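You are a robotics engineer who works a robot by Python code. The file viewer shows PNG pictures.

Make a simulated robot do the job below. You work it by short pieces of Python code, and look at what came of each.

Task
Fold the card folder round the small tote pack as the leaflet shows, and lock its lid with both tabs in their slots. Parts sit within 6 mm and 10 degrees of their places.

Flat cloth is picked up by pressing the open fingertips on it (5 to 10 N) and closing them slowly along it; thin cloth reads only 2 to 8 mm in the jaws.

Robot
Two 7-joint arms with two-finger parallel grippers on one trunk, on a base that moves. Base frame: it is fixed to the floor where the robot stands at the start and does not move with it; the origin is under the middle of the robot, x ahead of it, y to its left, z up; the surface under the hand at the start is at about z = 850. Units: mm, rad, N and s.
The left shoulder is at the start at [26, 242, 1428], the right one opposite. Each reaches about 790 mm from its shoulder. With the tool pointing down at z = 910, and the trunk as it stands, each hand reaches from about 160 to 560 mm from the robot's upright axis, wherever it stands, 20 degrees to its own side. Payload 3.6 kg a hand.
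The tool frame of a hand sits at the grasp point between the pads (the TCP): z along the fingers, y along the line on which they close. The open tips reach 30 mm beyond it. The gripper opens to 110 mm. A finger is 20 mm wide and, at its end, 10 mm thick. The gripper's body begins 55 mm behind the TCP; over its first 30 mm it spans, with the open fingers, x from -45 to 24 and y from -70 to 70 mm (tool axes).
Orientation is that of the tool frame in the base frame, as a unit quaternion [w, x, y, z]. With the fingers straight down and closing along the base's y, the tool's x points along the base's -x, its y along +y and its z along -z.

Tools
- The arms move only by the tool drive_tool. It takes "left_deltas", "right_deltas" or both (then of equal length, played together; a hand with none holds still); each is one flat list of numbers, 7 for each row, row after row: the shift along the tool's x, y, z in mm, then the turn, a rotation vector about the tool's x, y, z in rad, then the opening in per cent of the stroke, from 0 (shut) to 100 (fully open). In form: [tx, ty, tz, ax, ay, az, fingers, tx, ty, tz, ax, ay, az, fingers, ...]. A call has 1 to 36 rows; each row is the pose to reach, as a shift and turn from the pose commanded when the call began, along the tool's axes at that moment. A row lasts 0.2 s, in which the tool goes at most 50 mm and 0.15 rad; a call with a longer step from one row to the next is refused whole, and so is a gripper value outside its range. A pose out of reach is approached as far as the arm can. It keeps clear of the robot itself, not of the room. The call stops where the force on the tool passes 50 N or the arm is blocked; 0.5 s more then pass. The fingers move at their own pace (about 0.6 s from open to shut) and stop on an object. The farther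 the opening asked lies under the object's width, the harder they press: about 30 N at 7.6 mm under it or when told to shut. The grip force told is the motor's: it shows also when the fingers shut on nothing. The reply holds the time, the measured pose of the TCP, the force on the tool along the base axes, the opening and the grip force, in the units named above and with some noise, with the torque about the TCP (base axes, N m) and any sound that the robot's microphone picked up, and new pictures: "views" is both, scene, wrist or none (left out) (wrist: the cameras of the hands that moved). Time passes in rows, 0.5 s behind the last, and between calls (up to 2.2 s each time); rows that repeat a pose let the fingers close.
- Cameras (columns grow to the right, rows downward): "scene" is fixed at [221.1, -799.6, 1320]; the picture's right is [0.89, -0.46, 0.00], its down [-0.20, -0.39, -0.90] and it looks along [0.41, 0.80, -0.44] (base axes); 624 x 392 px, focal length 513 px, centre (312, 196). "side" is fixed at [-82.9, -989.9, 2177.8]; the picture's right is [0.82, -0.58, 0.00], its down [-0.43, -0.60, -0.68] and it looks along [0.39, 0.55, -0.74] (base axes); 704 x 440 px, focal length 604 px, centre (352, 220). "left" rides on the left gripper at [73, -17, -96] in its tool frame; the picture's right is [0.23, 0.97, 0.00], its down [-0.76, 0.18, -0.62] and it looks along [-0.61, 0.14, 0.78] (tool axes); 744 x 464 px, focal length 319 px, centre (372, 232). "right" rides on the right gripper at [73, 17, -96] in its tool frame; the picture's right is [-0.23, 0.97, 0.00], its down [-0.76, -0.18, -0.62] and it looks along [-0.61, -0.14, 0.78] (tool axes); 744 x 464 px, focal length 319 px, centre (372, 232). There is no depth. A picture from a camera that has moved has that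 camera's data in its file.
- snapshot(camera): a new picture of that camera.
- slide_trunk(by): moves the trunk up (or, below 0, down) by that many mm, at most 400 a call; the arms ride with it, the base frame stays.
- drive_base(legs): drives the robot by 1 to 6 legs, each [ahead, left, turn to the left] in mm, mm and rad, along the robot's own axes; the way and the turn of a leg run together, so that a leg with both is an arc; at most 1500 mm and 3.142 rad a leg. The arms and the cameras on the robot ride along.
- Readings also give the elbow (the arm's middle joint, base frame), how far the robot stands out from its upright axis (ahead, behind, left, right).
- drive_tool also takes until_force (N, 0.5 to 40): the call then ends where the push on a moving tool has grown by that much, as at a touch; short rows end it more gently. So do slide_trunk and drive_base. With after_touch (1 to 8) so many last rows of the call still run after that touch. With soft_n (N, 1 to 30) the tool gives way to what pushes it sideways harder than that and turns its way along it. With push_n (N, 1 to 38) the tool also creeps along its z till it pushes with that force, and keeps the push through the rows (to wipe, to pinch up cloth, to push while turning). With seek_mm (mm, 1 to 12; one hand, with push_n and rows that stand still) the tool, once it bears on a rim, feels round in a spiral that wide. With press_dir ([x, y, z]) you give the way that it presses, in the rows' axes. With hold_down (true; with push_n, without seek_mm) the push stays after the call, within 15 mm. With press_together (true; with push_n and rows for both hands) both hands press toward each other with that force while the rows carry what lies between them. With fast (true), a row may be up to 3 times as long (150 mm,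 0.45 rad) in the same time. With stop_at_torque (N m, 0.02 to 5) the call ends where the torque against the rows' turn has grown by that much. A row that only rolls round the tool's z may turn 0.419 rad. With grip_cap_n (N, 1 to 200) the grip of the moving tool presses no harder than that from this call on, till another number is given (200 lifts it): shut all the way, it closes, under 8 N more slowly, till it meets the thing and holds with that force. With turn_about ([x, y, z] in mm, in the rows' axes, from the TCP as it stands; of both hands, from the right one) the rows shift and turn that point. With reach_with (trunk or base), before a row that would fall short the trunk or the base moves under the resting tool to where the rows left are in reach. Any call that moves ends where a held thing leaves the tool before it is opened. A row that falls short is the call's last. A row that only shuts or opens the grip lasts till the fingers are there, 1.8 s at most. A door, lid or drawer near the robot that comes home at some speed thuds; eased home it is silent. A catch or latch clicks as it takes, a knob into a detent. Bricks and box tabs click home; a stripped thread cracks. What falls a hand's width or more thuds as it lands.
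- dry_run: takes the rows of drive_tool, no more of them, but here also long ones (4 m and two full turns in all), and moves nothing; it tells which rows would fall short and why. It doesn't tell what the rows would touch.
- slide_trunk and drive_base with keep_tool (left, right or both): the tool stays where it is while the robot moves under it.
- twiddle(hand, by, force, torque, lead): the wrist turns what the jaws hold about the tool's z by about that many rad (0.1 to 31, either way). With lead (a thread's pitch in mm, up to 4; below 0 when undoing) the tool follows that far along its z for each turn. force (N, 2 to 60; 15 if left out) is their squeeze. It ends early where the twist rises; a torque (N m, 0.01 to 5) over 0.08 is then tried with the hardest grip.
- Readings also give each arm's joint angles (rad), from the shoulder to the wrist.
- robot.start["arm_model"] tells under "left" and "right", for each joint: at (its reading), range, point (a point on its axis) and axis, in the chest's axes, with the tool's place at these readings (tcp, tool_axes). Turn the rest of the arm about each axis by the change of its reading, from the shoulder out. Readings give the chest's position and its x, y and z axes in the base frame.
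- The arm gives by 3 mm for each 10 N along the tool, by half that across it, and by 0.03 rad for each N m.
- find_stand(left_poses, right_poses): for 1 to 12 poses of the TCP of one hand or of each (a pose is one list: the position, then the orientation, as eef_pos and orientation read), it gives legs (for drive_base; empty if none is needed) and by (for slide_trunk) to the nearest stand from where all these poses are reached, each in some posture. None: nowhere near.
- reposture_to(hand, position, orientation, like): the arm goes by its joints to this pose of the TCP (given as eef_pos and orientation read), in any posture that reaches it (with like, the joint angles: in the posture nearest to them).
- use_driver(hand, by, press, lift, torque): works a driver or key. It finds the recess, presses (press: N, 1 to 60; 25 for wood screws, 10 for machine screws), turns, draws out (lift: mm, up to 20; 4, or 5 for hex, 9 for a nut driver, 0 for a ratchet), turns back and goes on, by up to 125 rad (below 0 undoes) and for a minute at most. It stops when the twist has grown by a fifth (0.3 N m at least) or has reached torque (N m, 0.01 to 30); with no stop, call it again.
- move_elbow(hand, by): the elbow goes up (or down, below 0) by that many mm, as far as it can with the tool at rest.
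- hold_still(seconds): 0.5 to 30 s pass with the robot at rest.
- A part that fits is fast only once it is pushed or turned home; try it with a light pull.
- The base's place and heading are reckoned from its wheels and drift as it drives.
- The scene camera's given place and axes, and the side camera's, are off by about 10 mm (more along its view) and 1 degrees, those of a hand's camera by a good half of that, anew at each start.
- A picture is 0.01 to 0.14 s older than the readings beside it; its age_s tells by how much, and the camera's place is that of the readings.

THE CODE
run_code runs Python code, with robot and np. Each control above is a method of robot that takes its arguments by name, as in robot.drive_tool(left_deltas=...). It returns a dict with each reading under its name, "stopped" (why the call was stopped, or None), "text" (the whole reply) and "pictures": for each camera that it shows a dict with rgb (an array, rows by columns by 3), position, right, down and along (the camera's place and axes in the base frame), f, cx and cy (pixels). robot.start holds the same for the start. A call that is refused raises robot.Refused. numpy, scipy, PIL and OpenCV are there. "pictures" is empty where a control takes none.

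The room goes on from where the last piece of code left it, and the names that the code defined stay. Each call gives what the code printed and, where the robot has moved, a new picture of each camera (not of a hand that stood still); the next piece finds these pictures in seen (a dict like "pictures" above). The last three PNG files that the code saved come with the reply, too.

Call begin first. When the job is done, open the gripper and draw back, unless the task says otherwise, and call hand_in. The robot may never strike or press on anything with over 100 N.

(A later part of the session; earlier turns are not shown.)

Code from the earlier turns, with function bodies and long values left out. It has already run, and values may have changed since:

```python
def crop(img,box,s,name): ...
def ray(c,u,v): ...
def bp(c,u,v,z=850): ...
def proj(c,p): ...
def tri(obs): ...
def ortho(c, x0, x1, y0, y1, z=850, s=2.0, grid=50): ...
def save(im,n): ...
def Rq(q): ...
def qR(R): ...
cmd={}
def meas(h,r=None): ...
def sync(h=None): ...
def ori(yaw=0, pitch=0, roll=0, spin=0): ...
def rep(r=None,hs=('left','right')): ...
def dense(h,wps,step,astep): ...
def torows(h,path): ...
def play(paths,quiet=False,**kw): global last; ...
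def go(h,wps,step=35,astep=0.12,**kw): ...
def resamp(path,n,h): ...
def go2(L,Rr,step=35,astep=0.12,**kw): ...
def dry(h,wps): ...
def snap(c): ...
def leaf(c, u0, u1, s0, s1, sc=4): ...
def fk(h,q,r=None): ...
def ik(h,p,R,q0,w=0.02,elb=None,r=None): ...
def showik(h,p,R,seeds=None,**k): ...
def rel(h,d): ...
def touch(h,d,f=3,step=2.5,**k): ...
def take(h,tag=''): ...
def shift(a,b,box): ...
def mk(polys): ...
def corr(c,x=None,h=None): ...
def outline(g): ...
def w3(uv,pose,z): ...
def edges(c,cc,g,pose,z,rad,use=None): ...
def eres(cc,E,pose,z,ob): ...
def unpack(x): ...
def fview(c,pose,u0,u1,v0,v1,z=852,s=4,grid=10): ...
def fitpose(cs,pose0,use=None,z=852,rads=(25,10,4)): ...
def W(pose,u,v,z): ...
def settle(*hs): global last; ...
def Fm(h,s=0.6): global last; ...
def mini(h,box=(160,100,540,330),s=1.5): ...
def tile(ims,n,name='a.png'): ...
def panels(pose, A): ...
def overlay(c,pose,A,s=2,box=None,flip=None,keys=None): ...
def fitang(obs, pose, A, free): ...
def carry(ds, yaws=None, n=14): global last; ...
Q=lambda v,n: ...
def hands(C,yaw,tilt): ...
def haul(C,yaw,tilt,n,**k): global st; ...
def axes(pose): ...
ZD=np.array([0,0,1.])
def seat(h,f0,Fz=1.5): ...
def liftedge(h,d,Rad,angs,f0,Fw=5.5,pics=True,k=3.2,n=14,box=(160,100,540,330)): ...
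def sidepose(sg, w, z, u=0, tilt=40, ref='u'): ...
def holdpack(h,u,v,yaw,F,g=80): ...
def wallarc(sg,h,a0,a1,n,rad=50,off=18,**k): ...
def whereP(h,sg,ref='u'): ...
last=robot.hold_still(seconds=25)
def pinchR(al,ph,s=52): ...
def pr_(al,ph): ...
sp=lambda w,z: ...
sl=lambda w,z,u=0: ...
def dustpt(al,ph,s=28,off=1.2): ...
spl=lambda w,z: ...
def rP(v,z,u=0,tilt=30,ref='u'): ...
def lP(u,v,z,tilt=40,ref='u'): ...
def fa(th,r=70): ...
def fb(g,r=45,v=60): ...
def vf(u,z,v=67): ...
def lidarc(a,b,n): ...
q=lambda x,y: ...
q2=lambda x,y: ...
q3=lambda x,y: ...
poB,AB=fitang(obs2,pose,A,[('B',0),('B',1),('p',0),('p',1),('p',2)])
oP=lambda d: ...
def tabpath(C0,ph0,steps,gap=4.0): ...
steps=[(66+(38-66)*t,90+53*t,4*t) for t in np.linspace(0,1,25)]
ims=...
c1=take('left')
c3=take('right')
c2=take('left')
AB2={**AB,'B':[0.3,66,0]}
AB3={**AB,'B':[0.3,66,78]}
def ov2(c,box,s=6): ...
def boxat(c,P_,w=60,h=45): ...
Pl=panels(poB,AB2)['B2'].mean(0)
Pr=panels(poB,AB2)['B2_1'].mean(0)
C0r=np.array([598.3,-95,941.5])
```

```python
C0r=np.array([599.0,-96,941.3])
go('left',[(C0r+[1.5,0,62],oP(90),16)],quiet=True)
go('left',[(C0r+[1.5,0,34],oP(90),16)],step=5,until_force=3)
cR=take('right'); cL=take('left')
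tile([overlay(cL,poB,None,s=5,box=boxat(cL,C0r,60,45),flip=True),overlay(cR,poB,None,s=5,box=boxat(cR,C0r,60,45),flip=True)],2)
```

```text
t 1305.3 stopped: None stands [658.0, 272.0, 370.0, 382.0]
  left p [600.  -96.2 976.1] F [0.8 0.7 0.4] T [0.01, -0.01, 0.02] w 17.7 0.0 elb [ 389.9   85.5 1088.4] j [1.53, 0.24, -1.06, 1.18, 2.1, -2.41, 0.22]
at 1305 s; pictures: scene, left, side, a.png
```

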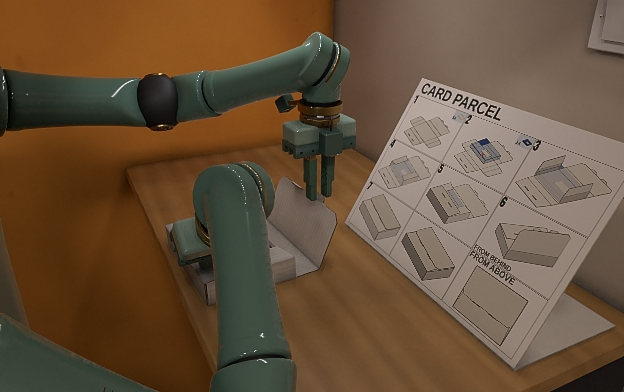

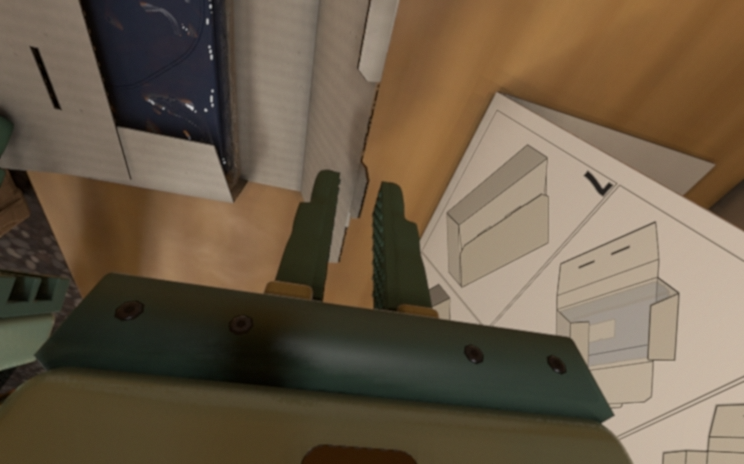

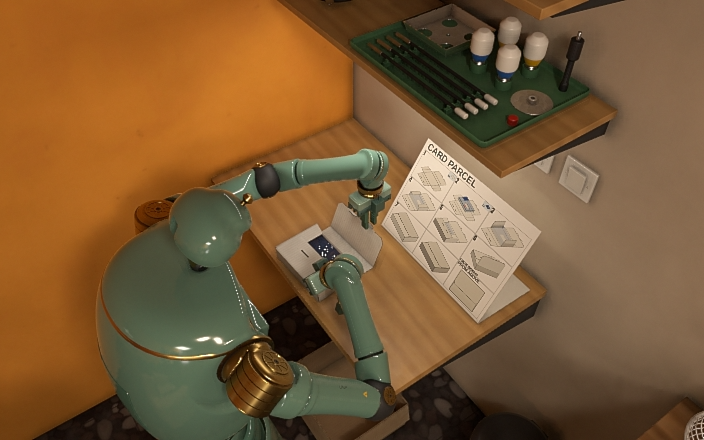

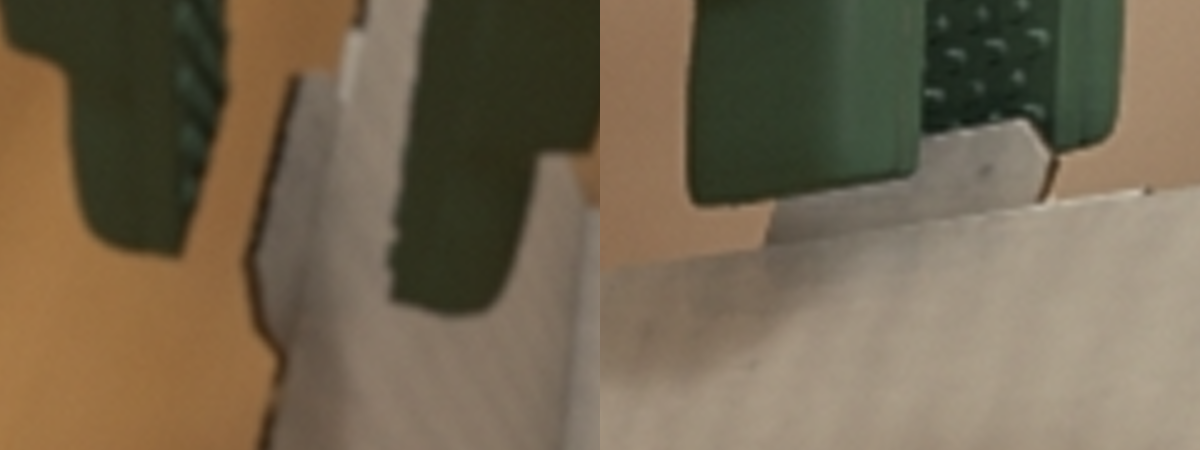

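```python
go('left',[(C0r+[0,0,33.6],oP(90),0)]*1,quiet=True)
go('left',[(C0r+[0,0,33.6],oP(90),0)]*1)
TP=tabpath(C0r,66,steps,gap=3.8)
def mv():
    cR=take('right'); cL=take('left'); tip=cmd['left'][0]+cmd['left'][1].apply([0,0,32])
    return [overlay(cL,poB,None,s=3,box=boxat(cL,tip,60,45),flip=True),overlay(cR,poB,None,s=3,box=boxat(cR,tip,60,45),flip=True)]
ims=mv()
for a,b in ((1,9),(9,17)):
    go('left',TP[a:b],step=8,astep=0.05)
    ims+=mv()
    if last['stopped'] or np.linalg.norm(last['left_wrist_force'])>10: break
tile([ims[i] for i in list(range(0,len(ims),2))+list(range(1,len(ims),2))],len(ims)//2)
```

```text
t 1306.4 stopped: None stands [656.0, 272.0, 372.0, 382.0]
  left p [598.3 -94.  974.6] F [ 0.4 -1.8  0.4] T [0.0, 0.01, 0.0] w 0.9 30.1 elb [ 389.4   88.5 1087.2] j [1.53, 0.25, -1.07, 1.19, 2.11, -2.41, 0.23]
t 1308.5 stopped: None stands [642.0, 272.0, 395.0, 382.0]
  left p [602.8 -95.4 968.7] F [0.3 0.5 0.6] T [0.12, 0.03, 0.0] w 0.9 30.3 elb [ 374.7  112.4 1052.9] j [1.41, 0.33, -1.02, 1.5, 1.72, -2.24, 0.21]
t 1310.4 stopped: None stands [632.0, 272.0, 411.0, 382.0]
  left p [604.9 -95.3 953.5] F [-1.3  0.3 -0.6] T [-0.08, 0.11, -0.05] w 0.9 29.8 elb [ 357.4  136.4 1016.2] j [1.28, 0.4, -1.04, 1.73, 1.28, -2.04, 0.17]
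at 1310 s; pictures: scene, left, side, a.png
```

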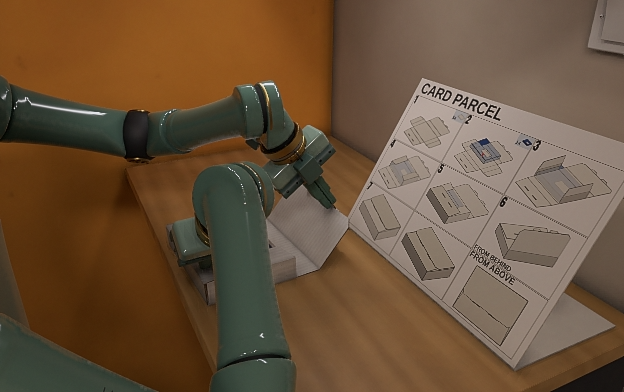

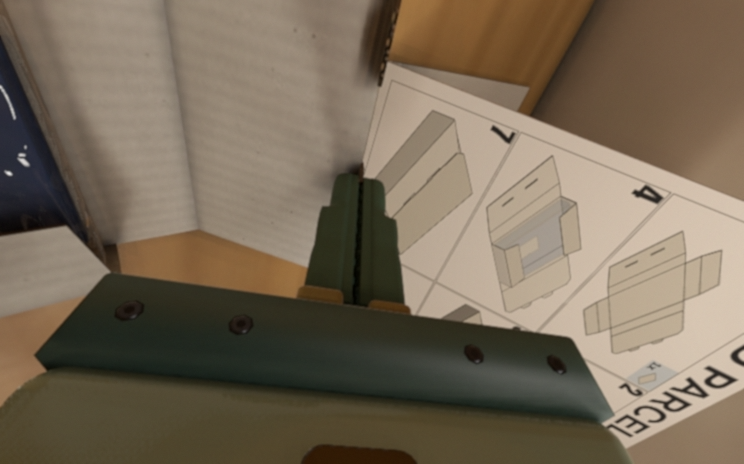

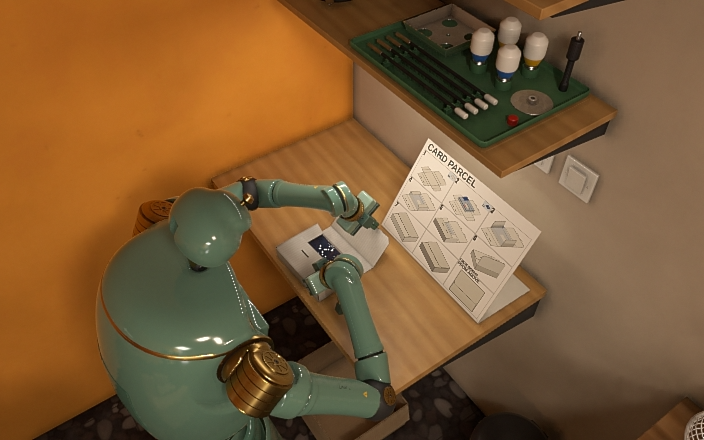

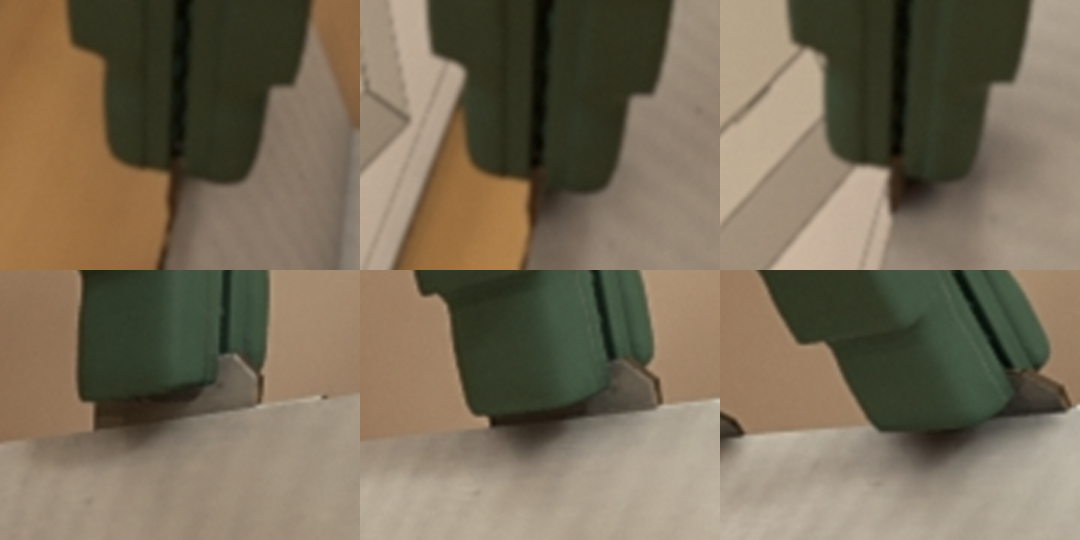

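```python
ims=[]
go('left',TP[17:21],step=8,astep=0.05); ims+=mv()
ok=last['stopped'] is None and np.linalg.norm(last['left_wrist_force'])<8
if ok:
    go('left',TP[21:],step=8,astep=0.05); ims+=mv()
    ok=last['stopped'] is None and np.linalg.norm(last['left_wrist_force'])<10
if ok:
    print(Fm('left',20),Fm('left',20)); ims+=mv()
tile([ims[i] for i in list(range(0,len(ims),2))+list(range(1,len(ims),2))],len(ims)//2)
```

```text
t 1311.5 stopped: None stands [635.0, 272.0, 418.0, 382.0]
  left p [606.2 -95.7 946.1] F [-1.  -0.4  0.2] T [0.02, 0.09, 0.0] w 0.9 29.3 elb [ 346.7  144.6 1002. ] j [1.22, 0.43, -1.08, 1.81, 1.05, -1.93, 0.16]
t 1312.6 stopped: None stands [639.0, 272.0, 425.0, 382.0]
  left p [607.7 -95.4 938.2] F [-2.8 -0.7 -0.2] T [0.0, 0.09, -0.07] w 0.9 29.8 elb [334.7 149.8 990.7] j [1.18, 0.46, -1.14, 1.86, 0.8, -1.82, 0.18]
[-0.6  0.1  0.6] [-0.8  0.   0.4]
at 1353 s; pictures: scene, left, side, a.png
```

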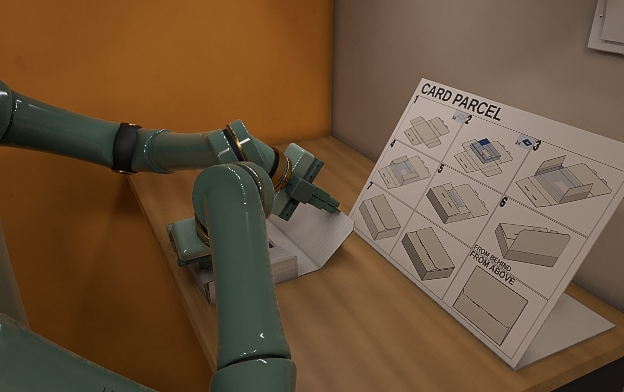

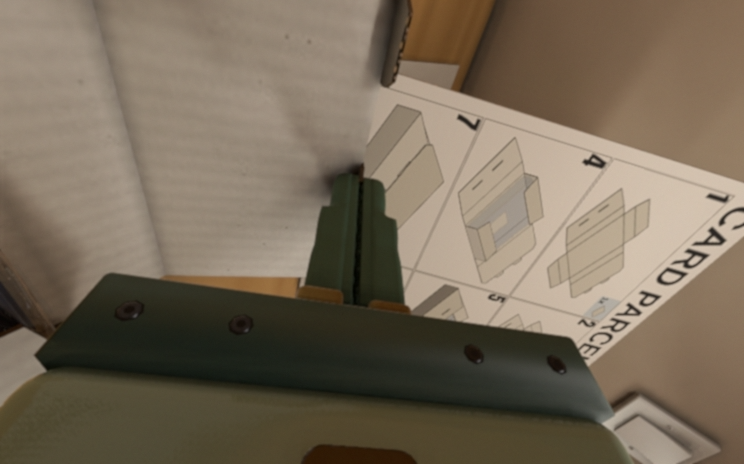

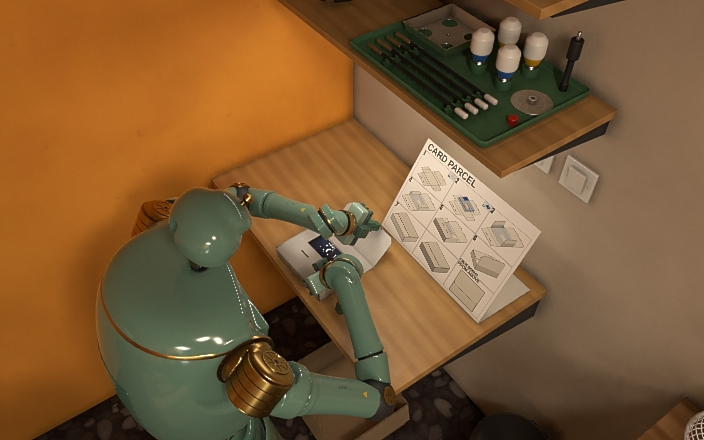

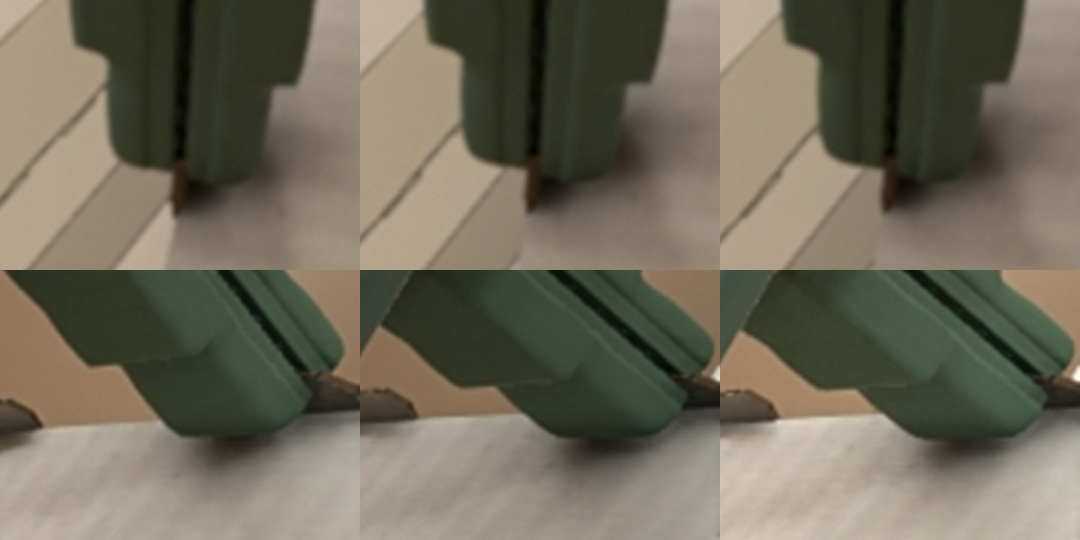

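```python
go('left',TP[18:24][::-1],step=8,astep=0.05,quiet=True)
p,R,_=TP[18]
go('left',[(p,R,12)],quiet=True)
go('left',[(p-R.apply([0,0,25]),R,12)],step=8,quiet=True)
go('left',[(p-R.apply([0,0,25])+[0,30,30],oP(110),60),(np.array([615,20,960.]),oP(90),100)])
robot.hold_still(seconds=1.0)
c2=take('left'); c3=take('right')
AB3={**AB,'B':[1,48,78]}
save(np.vstack([overlay(c2,poB,AB3,s=1.5,flip=True,keys=['B']),overlay(c3,poB,AB3,s=1.5,flip=True,keys=['B'])]),'a.png')
```

```text
t 1358.3 stopped: None stands [688.0, 272.0, 432.0, 382.0]
  left p [616.6  20.4 959. ] F [ 0.3 -0.3 -0.3] T [-0.02, -0.01, 0.04] w 110.0 0.2 elb [ 370.3  152.5 1073.7] j [1.46, 0.44, -0.96, 1.18, 2.04, -2.42, -0.02]
at 1359 s; pictures: scene, left, side, a.png
```

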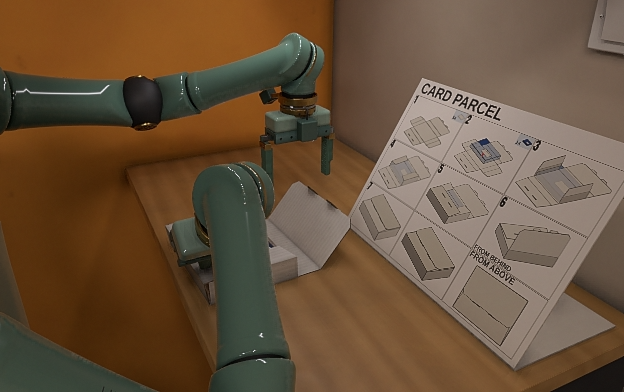

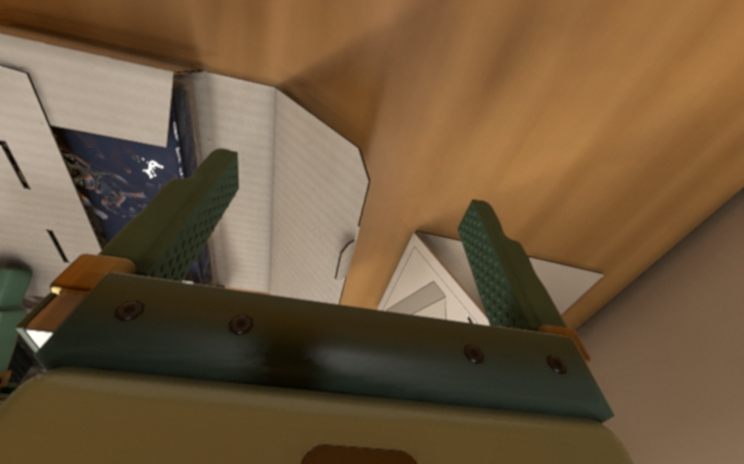

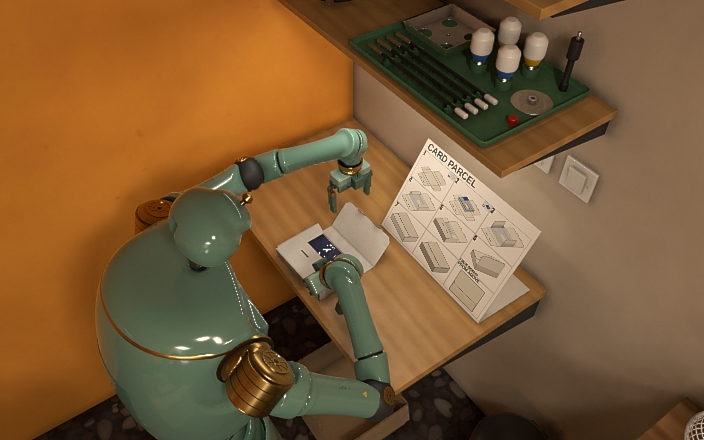

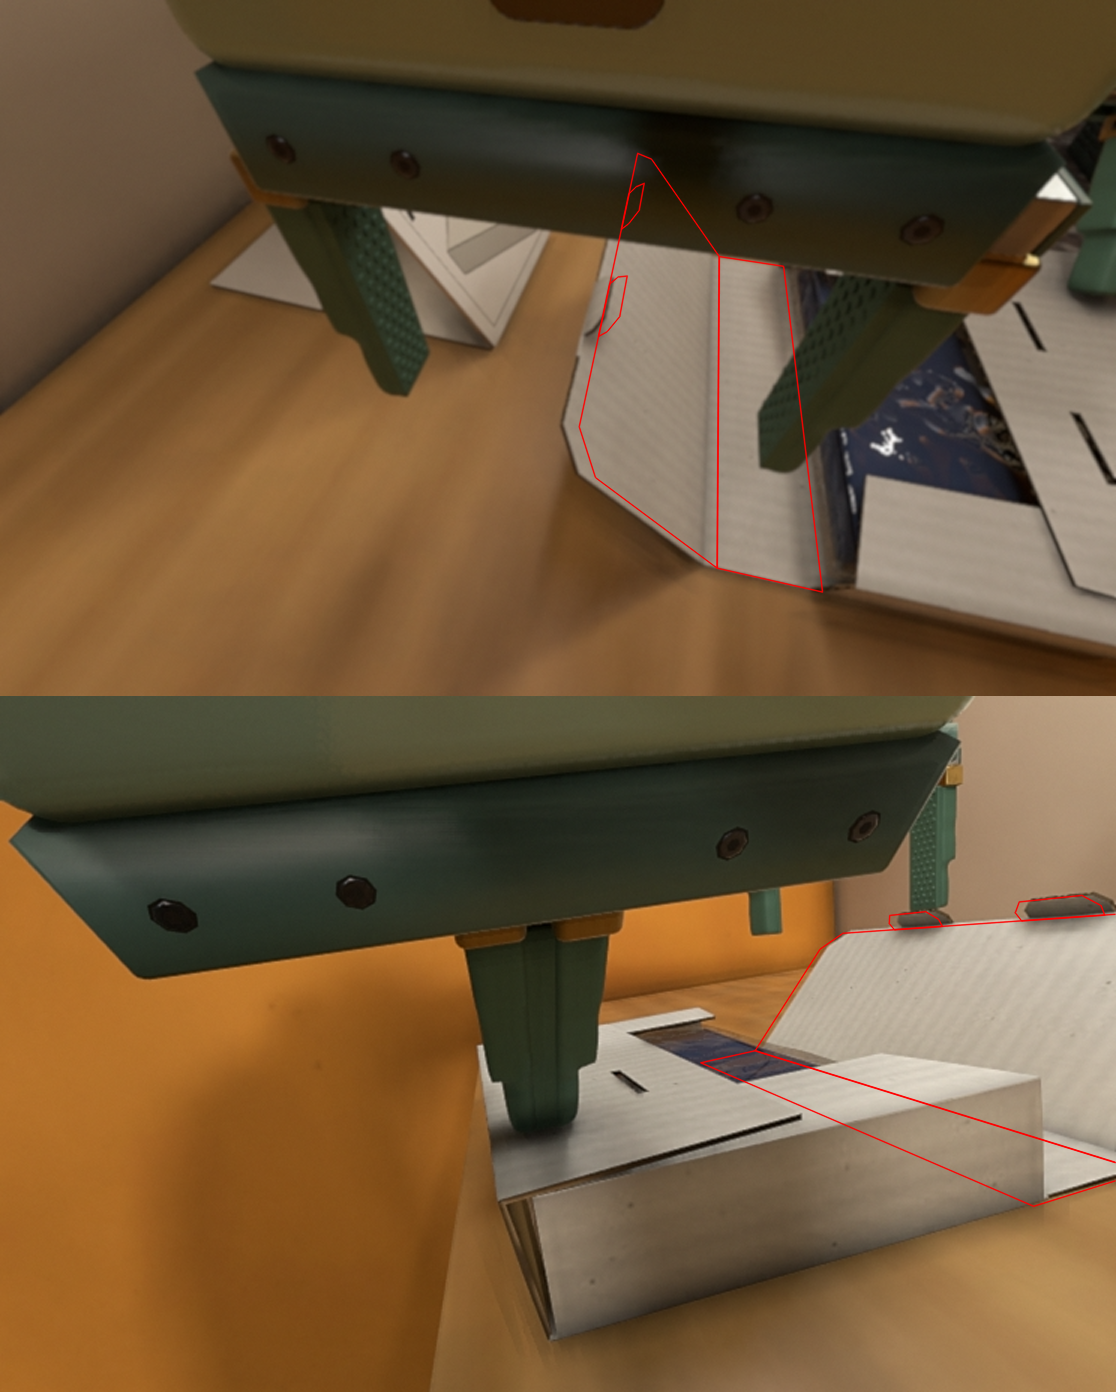

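```python
go('left',[(np.array([605,10,975.]),ori(3.2-90,20),100),(np.array([603,-10,945.]),ori(3.2-90,35),100)])
robot.hold_still(seconds=1.0)
c4=take('left')
save(overlay(c4,poB,None,s=2,flip=True),'a.png')
print(corr(c4)['position'])
Pl=panels(poB,AB3)['B2'].mean(0); Pr=panels(poB,AB3)['B2_1'].mean(0)
bx=boxat(c4,(Pl+Pr)/2+[3,0,0],60,60); print(bx)
save(overlay(c4,poB,None,s=8,box=bx),'b.png')
```

```text
t 1360.9 stopped: None stands [675.0, 272.0, 452.0, 382.0]
  left p [603.   -7.4 943.3] F [-0.5  0.4  0.8] T [-0.03, -0.04, -0.02] w 110.0 0.1 elb [ 333.4  172.7 1007.2] j [1.18, 0.5, -0.58, 1.27, 2.09, -2.07, -0.32]
[585.2 115.  980.8]
(309, 171, 429, 291)
at 1362 s; pictures: scene, left, side, a.png, b.png
```

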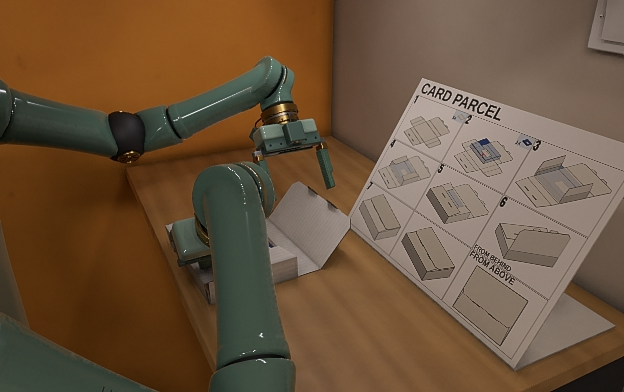

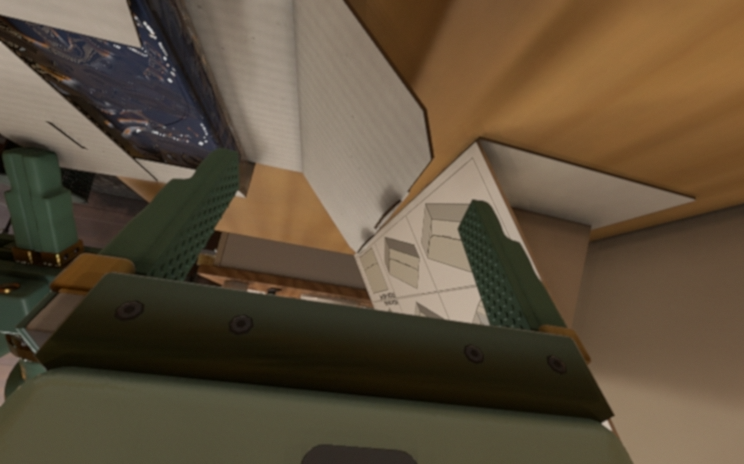

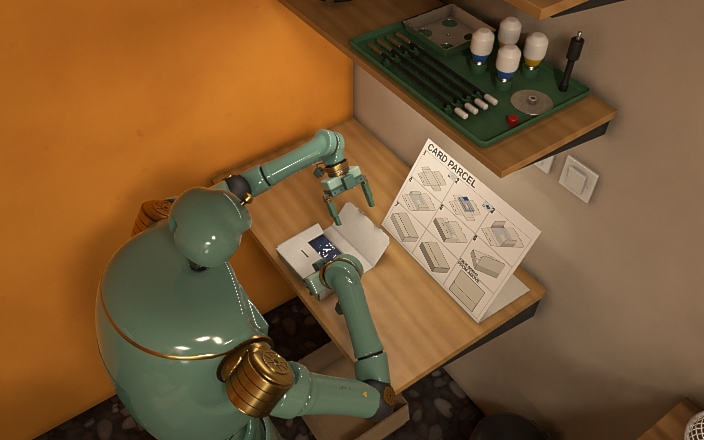

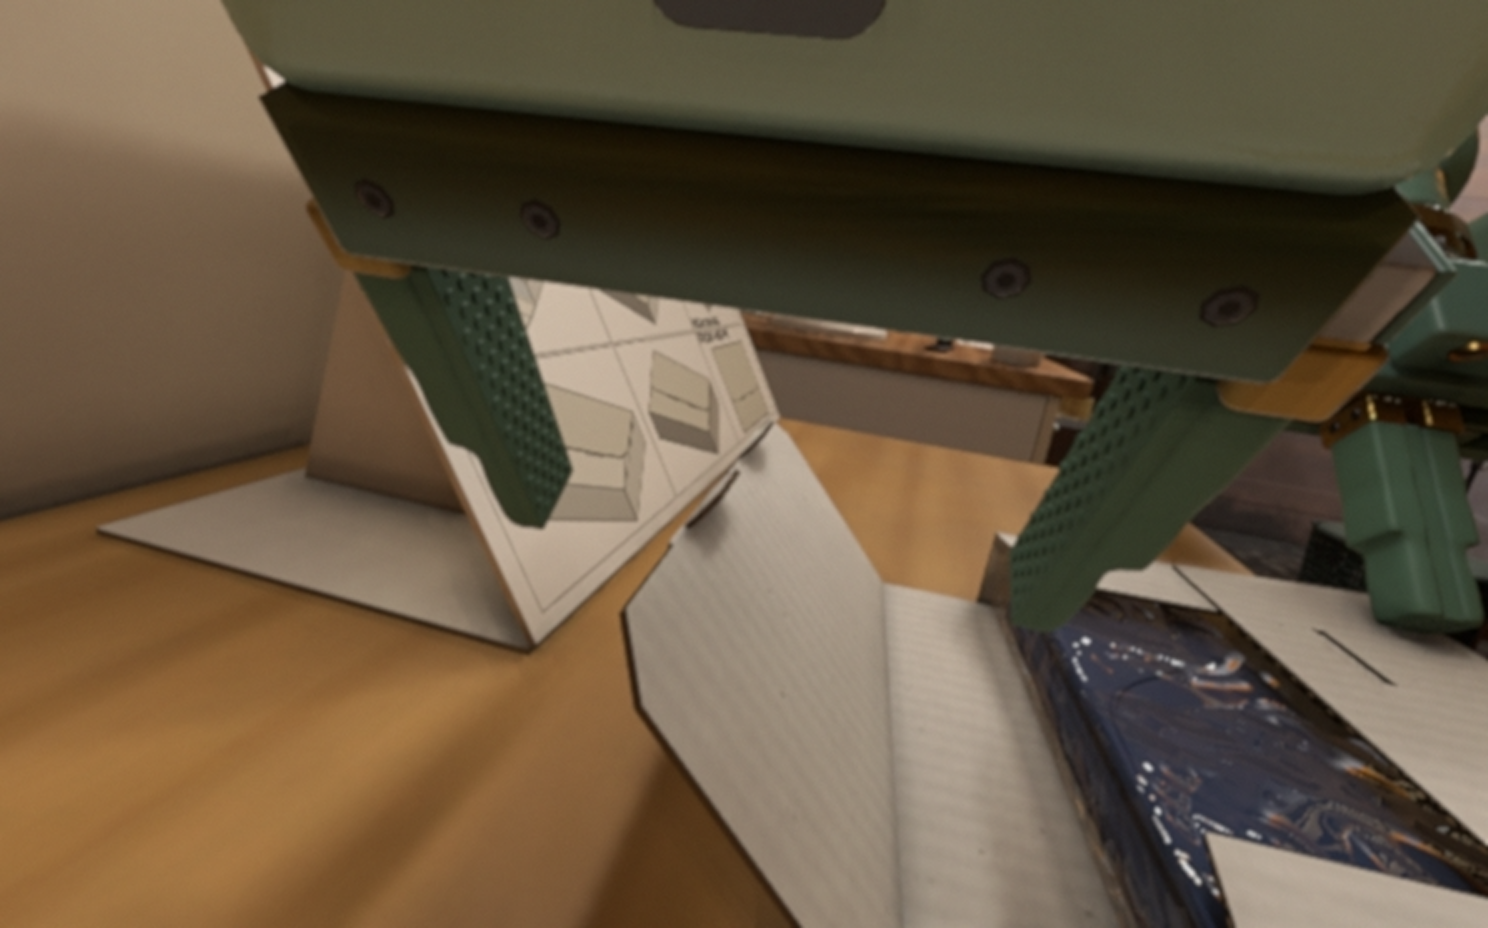

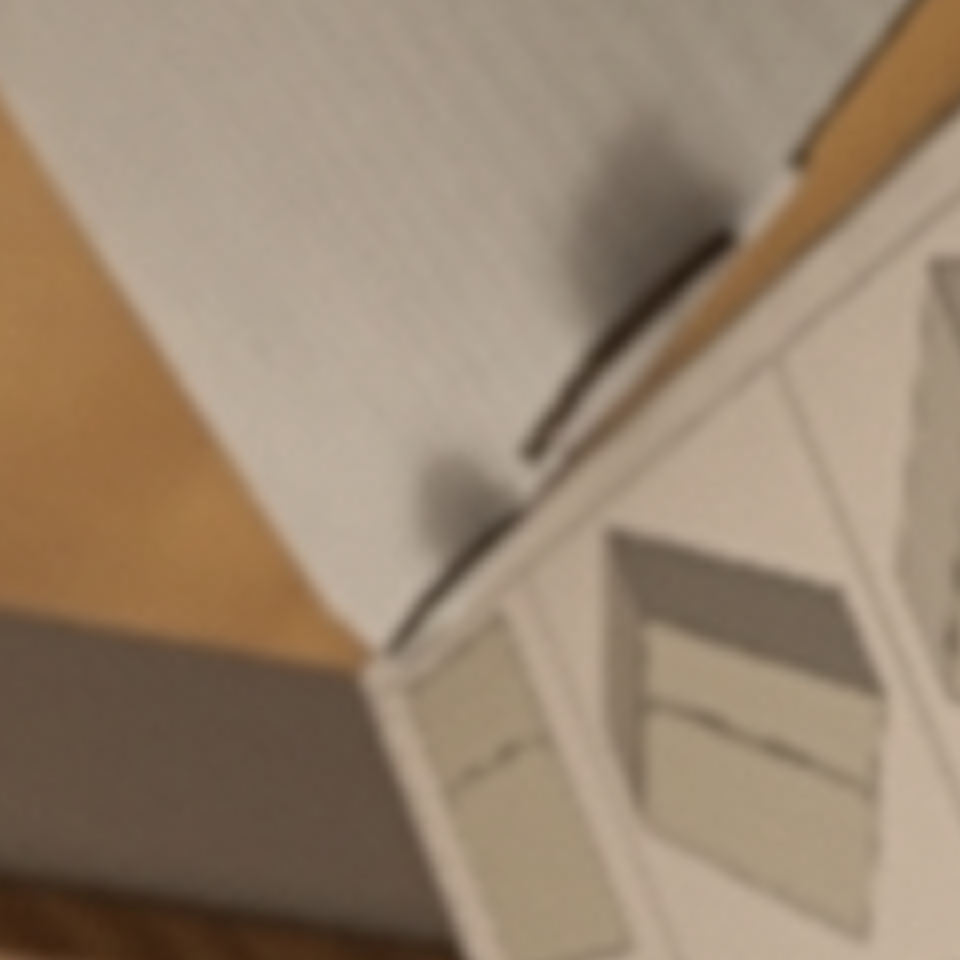

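```python
def unfl(x,y,s): return 744-x/s,464-y/s
obs=[(c2,'B0',2,*unfl(703,566,1.5)),(c2,'B0',1,*unfl(707,256,1.5)),(c4,'B0',1,*unfl(883,583,2)),(c3,'B0',0,*unfl(1046,501,1.5)),(c4,'B1',3,*unfl(772,423,2))][:4]
poC,AC=fitang(obs,poB,AB3,[('p',0),('p',1),('p',2)])
udB,vdB=axes(poC)
LL=97.0
def edgearc(f,op=30):
    f=np.radians(f); return (W(poC,114.9+LL*np.cos(f)+0.8-op/2,0,851+LL*np.sin(f)-15+30),oP(90),op/1.1)
st=edgearc(43)
print(st[0])
r=dry('left',[(np.array([605,0,990.]),oP(90),30),(st[0]+[0,0,40],oP(90),27),st]+[edgearc(f) for f in (60,75,90)])
def wl(a,d,dr=0,Lg=112):
    a_,d_=np.radians([a,d])
    return (W(poC,73.7+(41.2+dr)*np.cos(a_)+Lg*np.cos(d_)+0.75*np.sin(d_),0,851+(41.2+dr)*np.sin(a_)+Lg*np.sin(d_)-0.75*np.cos(d_)),oP(d),0)
r=dry('left',[wl(0,90),wl(30,100),wl(60,122),wl(93,145)])
```

```text
fit {('p', 0): 449.5, ('p', 1): -71.7, ('p', 2): 3.8} res [ 0.6 -1.  -1.9 -0.2  2.  -1.6 -0.3 -1.7]
[620.8 -60.4 932.2]
every row is in reach
left hand would fall short: row 4 (row 4: joint 4 at its end (1 is at the shoulder); short by 8.0 mm and 0.052 rad; the last pose is in reach with the trunk moved by 50.0 mm; with reach_with the robot looks for a place from which the rows are in reach)
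at 1362 s; pictures: scene, side
```

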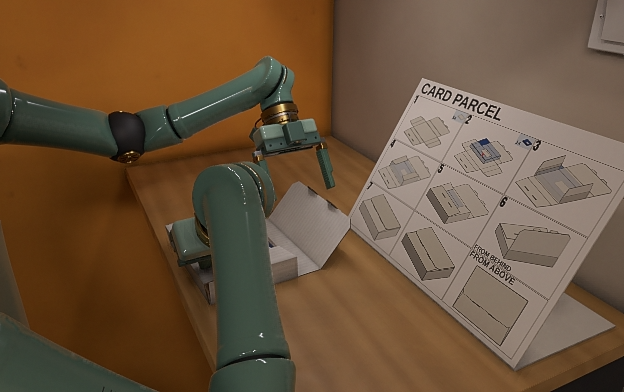

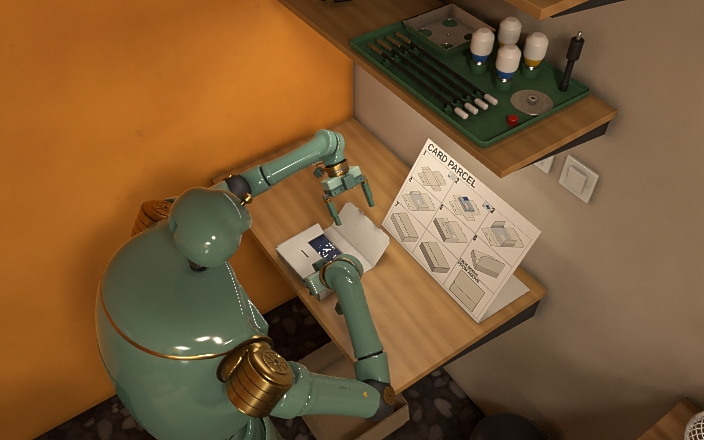

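```python
poC=np.array([449.0,-72.2,3.7]); udB,vdB=axes(poC)
st=edgearc(42)
go('left',[(np.array([605,0,995.]),oP(90),27),(st[0]+[0,0,55],oP(90),27)],quiet=True)
go('left',[(st[0]+[0,0,22],oP(90),27)],step=10,until_force=3)
cL=take('left'); cR=take('right')
tip=cmd['left'][0]-[0,0,35]
tile([overlay(cL,poB,None,s=3,box=boxat(cL,tip,100,75),flip=True),overlay(cR,poB,None,s=3,box=boxat(cR,tip,100,75),flip=True)],2)
```

```text
t 1365.6 stopped: None stands [681.0, 272.0, 377.0, 382.0]
  left p [622.5 -60.7 951.5] F [ 0.1 -0.8 -0.4] T [0.01, -0.03, -0.02] w 30.0 0.0 elb [ 388.2   95.2 1074.2] j [1.49, 0.26, -1.01, 1.08, 1.97, -2.36, 0.03]
at 1366 s; pictures: scene, left, side, a.png
```

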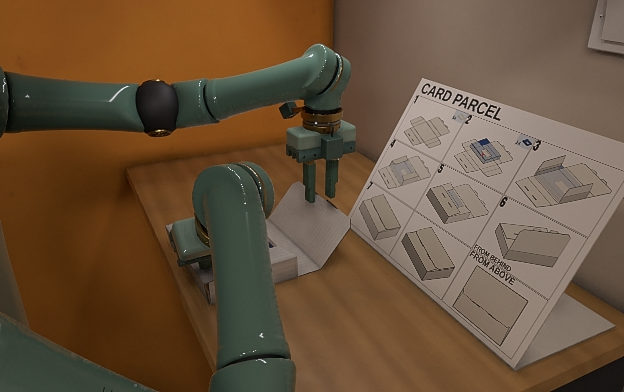

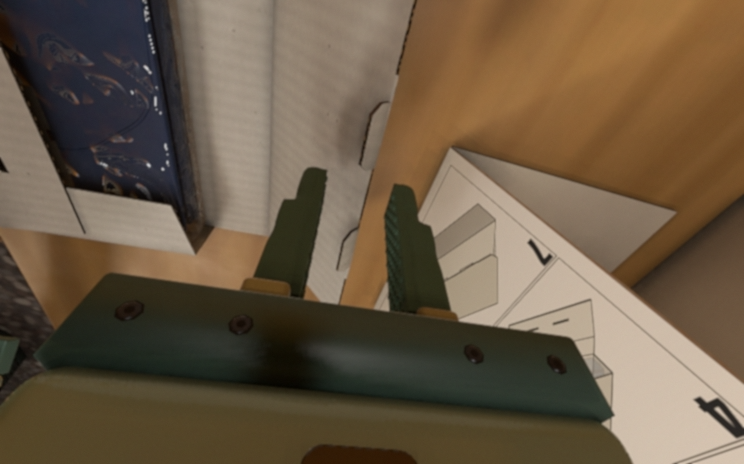

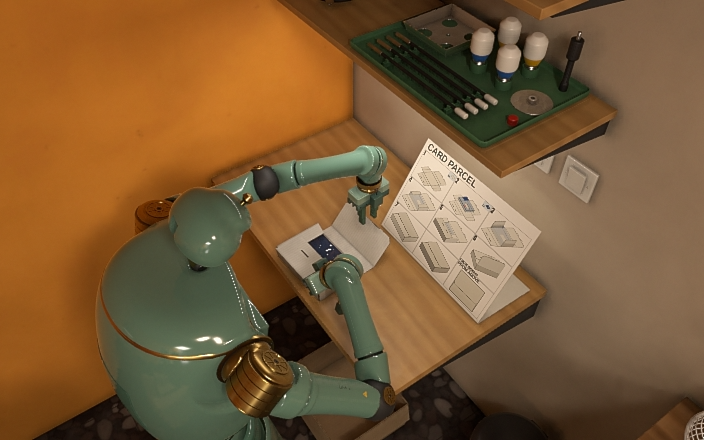

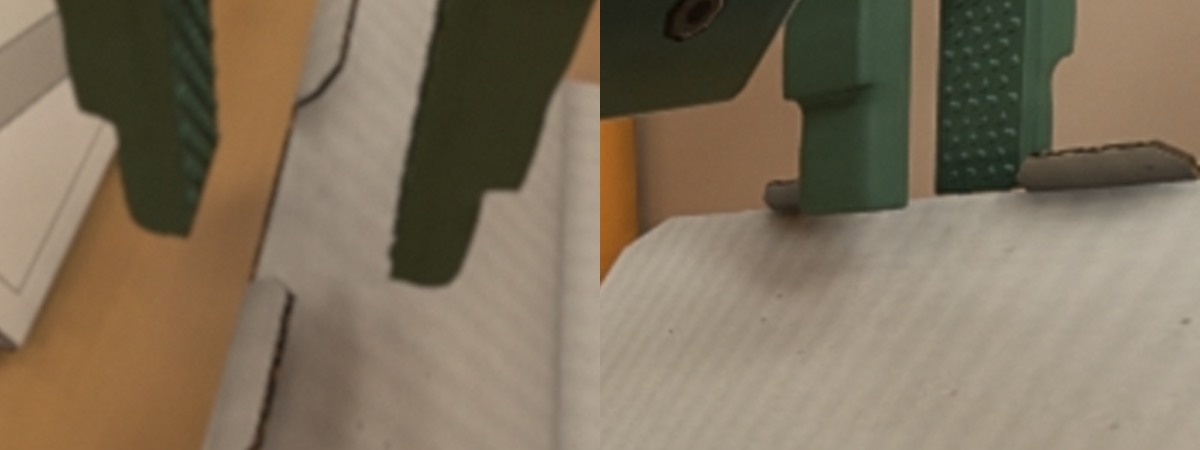

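```python
cT=cL; cT2=cR
sh=-3*vdB
def ea(f): 
    p,R,g=edgearc(f); return (p+sh,R,g)
go('left',[(ea(42)[0]+[0,0,20],oP(90),27),(ea(43)[0]+[1,0,3],oP(90),27)],step=5,until_force=3,quiet=True)
print(last['stopped'])
if last['stopped'] is None:
    go('left',[ea(f) for f in np.linspace(46,90,10)],step=8,until_force=6)
    go('left',[(wl(0,90)[0]+sh,oP(90),27)],step=8,quiet=True)
    go('left',[(wl(0,90)[0]+sh,oP(90),0)])
cL=take('left'); cR=take('right')
AC={**AB,'B':[0,90,80]}
save(np.vstack([overlay(cL,poC,AC,s=1.5,flip=True,keys=['B']),overlay(cR,poC,AC,s=1.5,flip=True,keys=['B'])]),'a.png')
```

```text
None
t 1371.1 stopped: None stands [609.0, 272.0, 425.0, 382.0]
  left p [550.8 -68.5 961.5] F [ 1.  -0.4  0.3] T [0.01, -0.06, -0.03] w 30.6 0.5 elb [ 373.   145.6 1073.5] j [1.48, 0.44, -1.12, 1.51, 2.2, -2.4, 0.36]
t 1372.5 stopped: None stands [624.0, 272.0, 418.0, 382.0]
  left p [565.  -65.4 963.3] F [-1.1 -0.9  1. ] T [-0.04, 0.14, 0.06] w 0.6 30.1 elb [ 371.9  136.1 1076.6] j [1.48, 0.41, -1.1, 1.43, 2.17, -2.4, 0.31]
at 1373 s; pictures: scene, left, side, a.png
```

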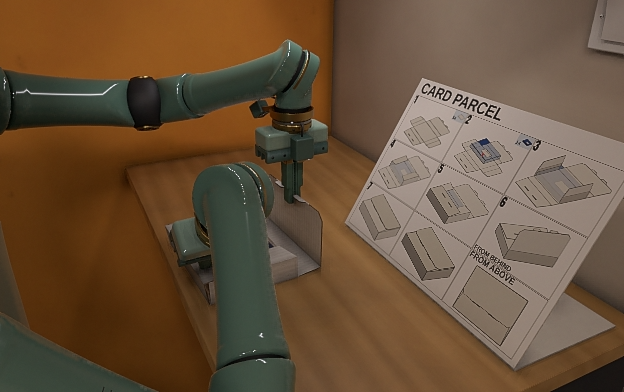

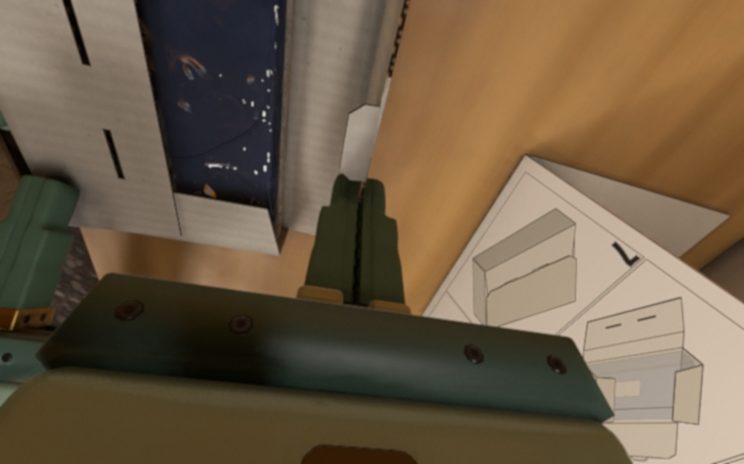

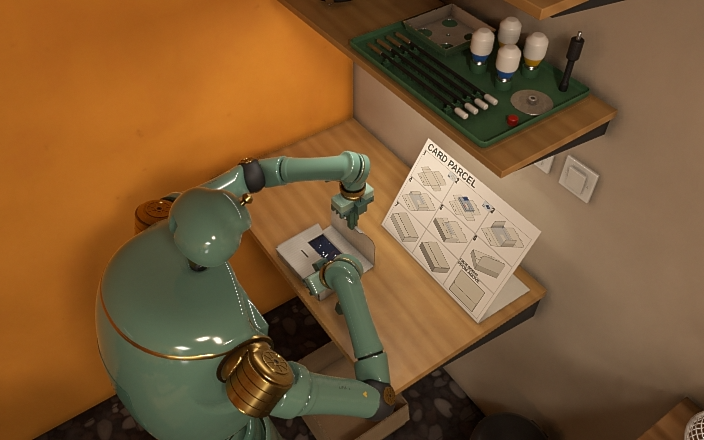

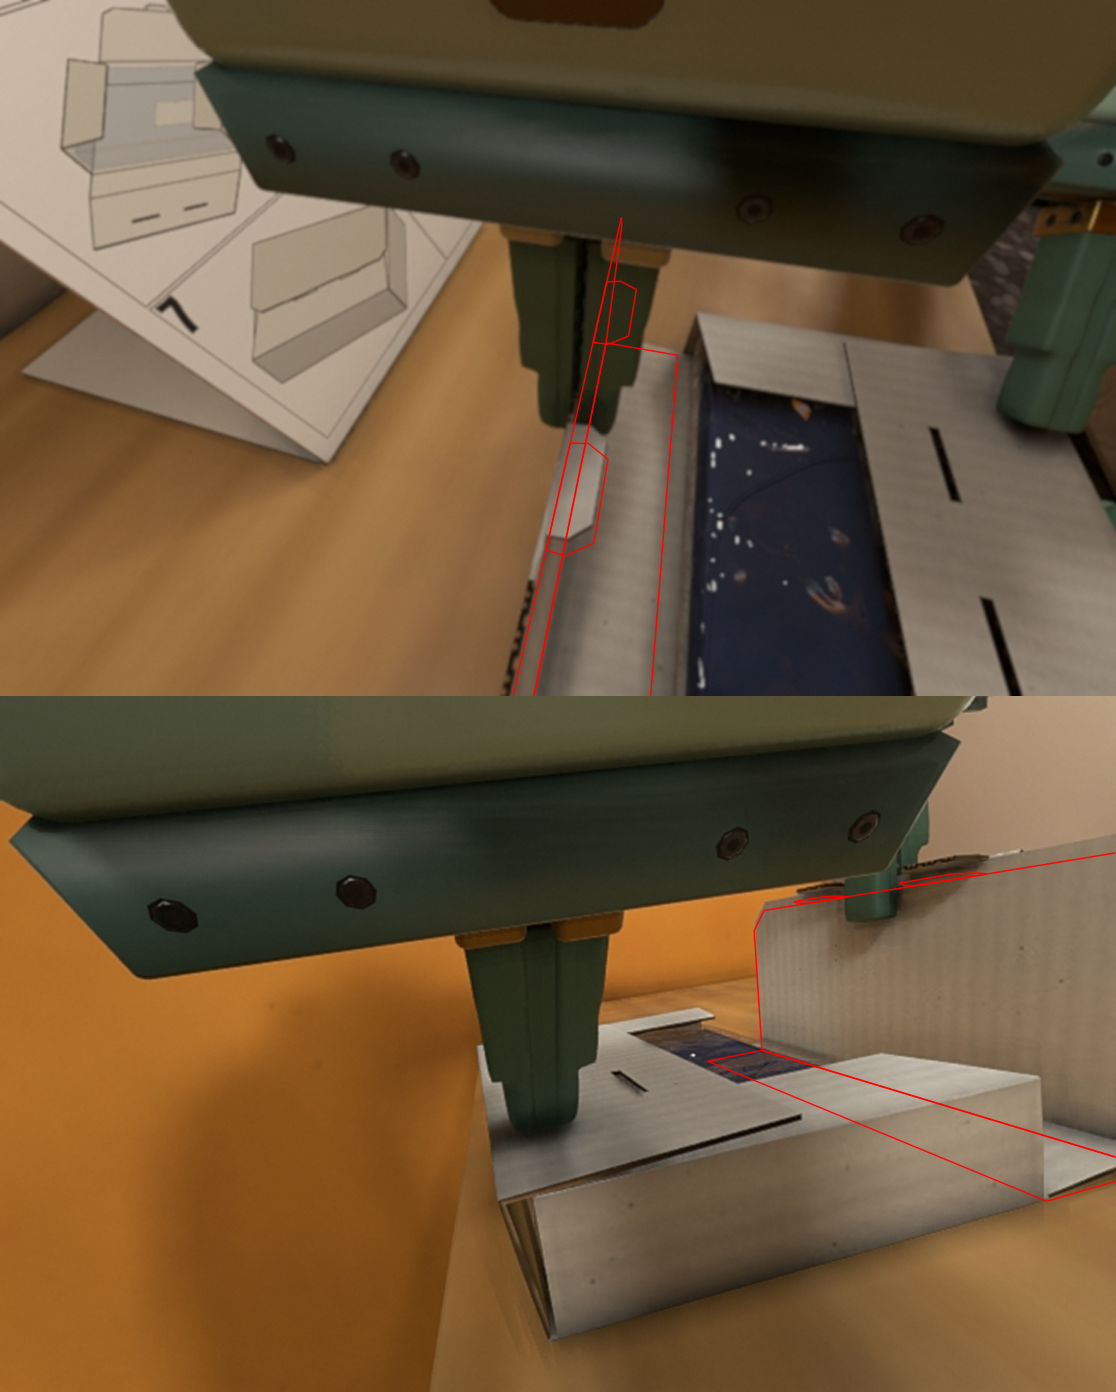

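```python
def wp(a,dr=0):
    d=90+40*(a-6)/86
    p,R,g=wl(a,d,dr,107.8); return (p+sh,R,0)
r=dry('left',[wp(a) for a in (20,40,60,80,93)])
dr=0; a0=6
for a in (16,26,36,46,56):
    go('left',[wp(x,dr) for x in np.linspace(a0,a,4)[1:]],step=5,astep=0.04,quiet=True)
    F=Fm('left',0.5); ar=np.radians(a); rad=udB*np.cos(ar)+ZD*np.sin(ar); tan=-udB*np.sin(ar)+ZD*np.cos(ar)
    print(a,'dr',round(dr,1),'Frad %.1f Ftan %.1f Fv %.1f'%(F@rad,F@tan,F@vdB),last['left_wrist_torque'],last['left_grip_width'],'FR',last['right_wrist_force'])
    dr+=np.clip(F@rad/4,-1.5,1.5); a0=a
    if np.linalg.norm(F)>10: break
cL=take('left'); cR=take('right')
AC={**AB,'B':[a0,90+40*(a0-6)/86-a0,80]}
save(np.vstack([overlay(cL,poC,AC,s=1.5,flip=True,keys=['B']),overlay(cR,poC,AC,s=1.5,flip=True,keys=['B'])]),'a.png')
```

```text
every row is in reach
16 dr 0 Frad 0.1 Ftan -1.0 Fv 0.2 [0.08, 0.1, -0.03] 0.6 FR [-0.5, -0.2, 10.6]
26 dr 0.0 Frad 1.2 Ftan -1.5 Fv 0.4 [-0.08, -0.17, -0.01] 0.6 FR [-1.0, 0.0, 9.7]
36 dr 0.3 Frad 2.8 Ftan -2.3 Fv 0.8 [0.07, -0.29, -0.04] 0.6 FR [-2.2, -0.2, 10.6]
46 dr 1.0 Frad 1.1 Ftan -2.8 Fv 1.1 [-0.08, -0.21, -0.08] 0.6 FR [-1.3, -0.7, 12.8]
56 dr 1.3 Frad 0.5 Ftan -2.7 Fv 0.4 [-0.05, -0.2, -0.08] 0.6 FR [-2.0, -2.3, 11.1]
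at 1380 s; pictures: scene, left, side, a.png
```

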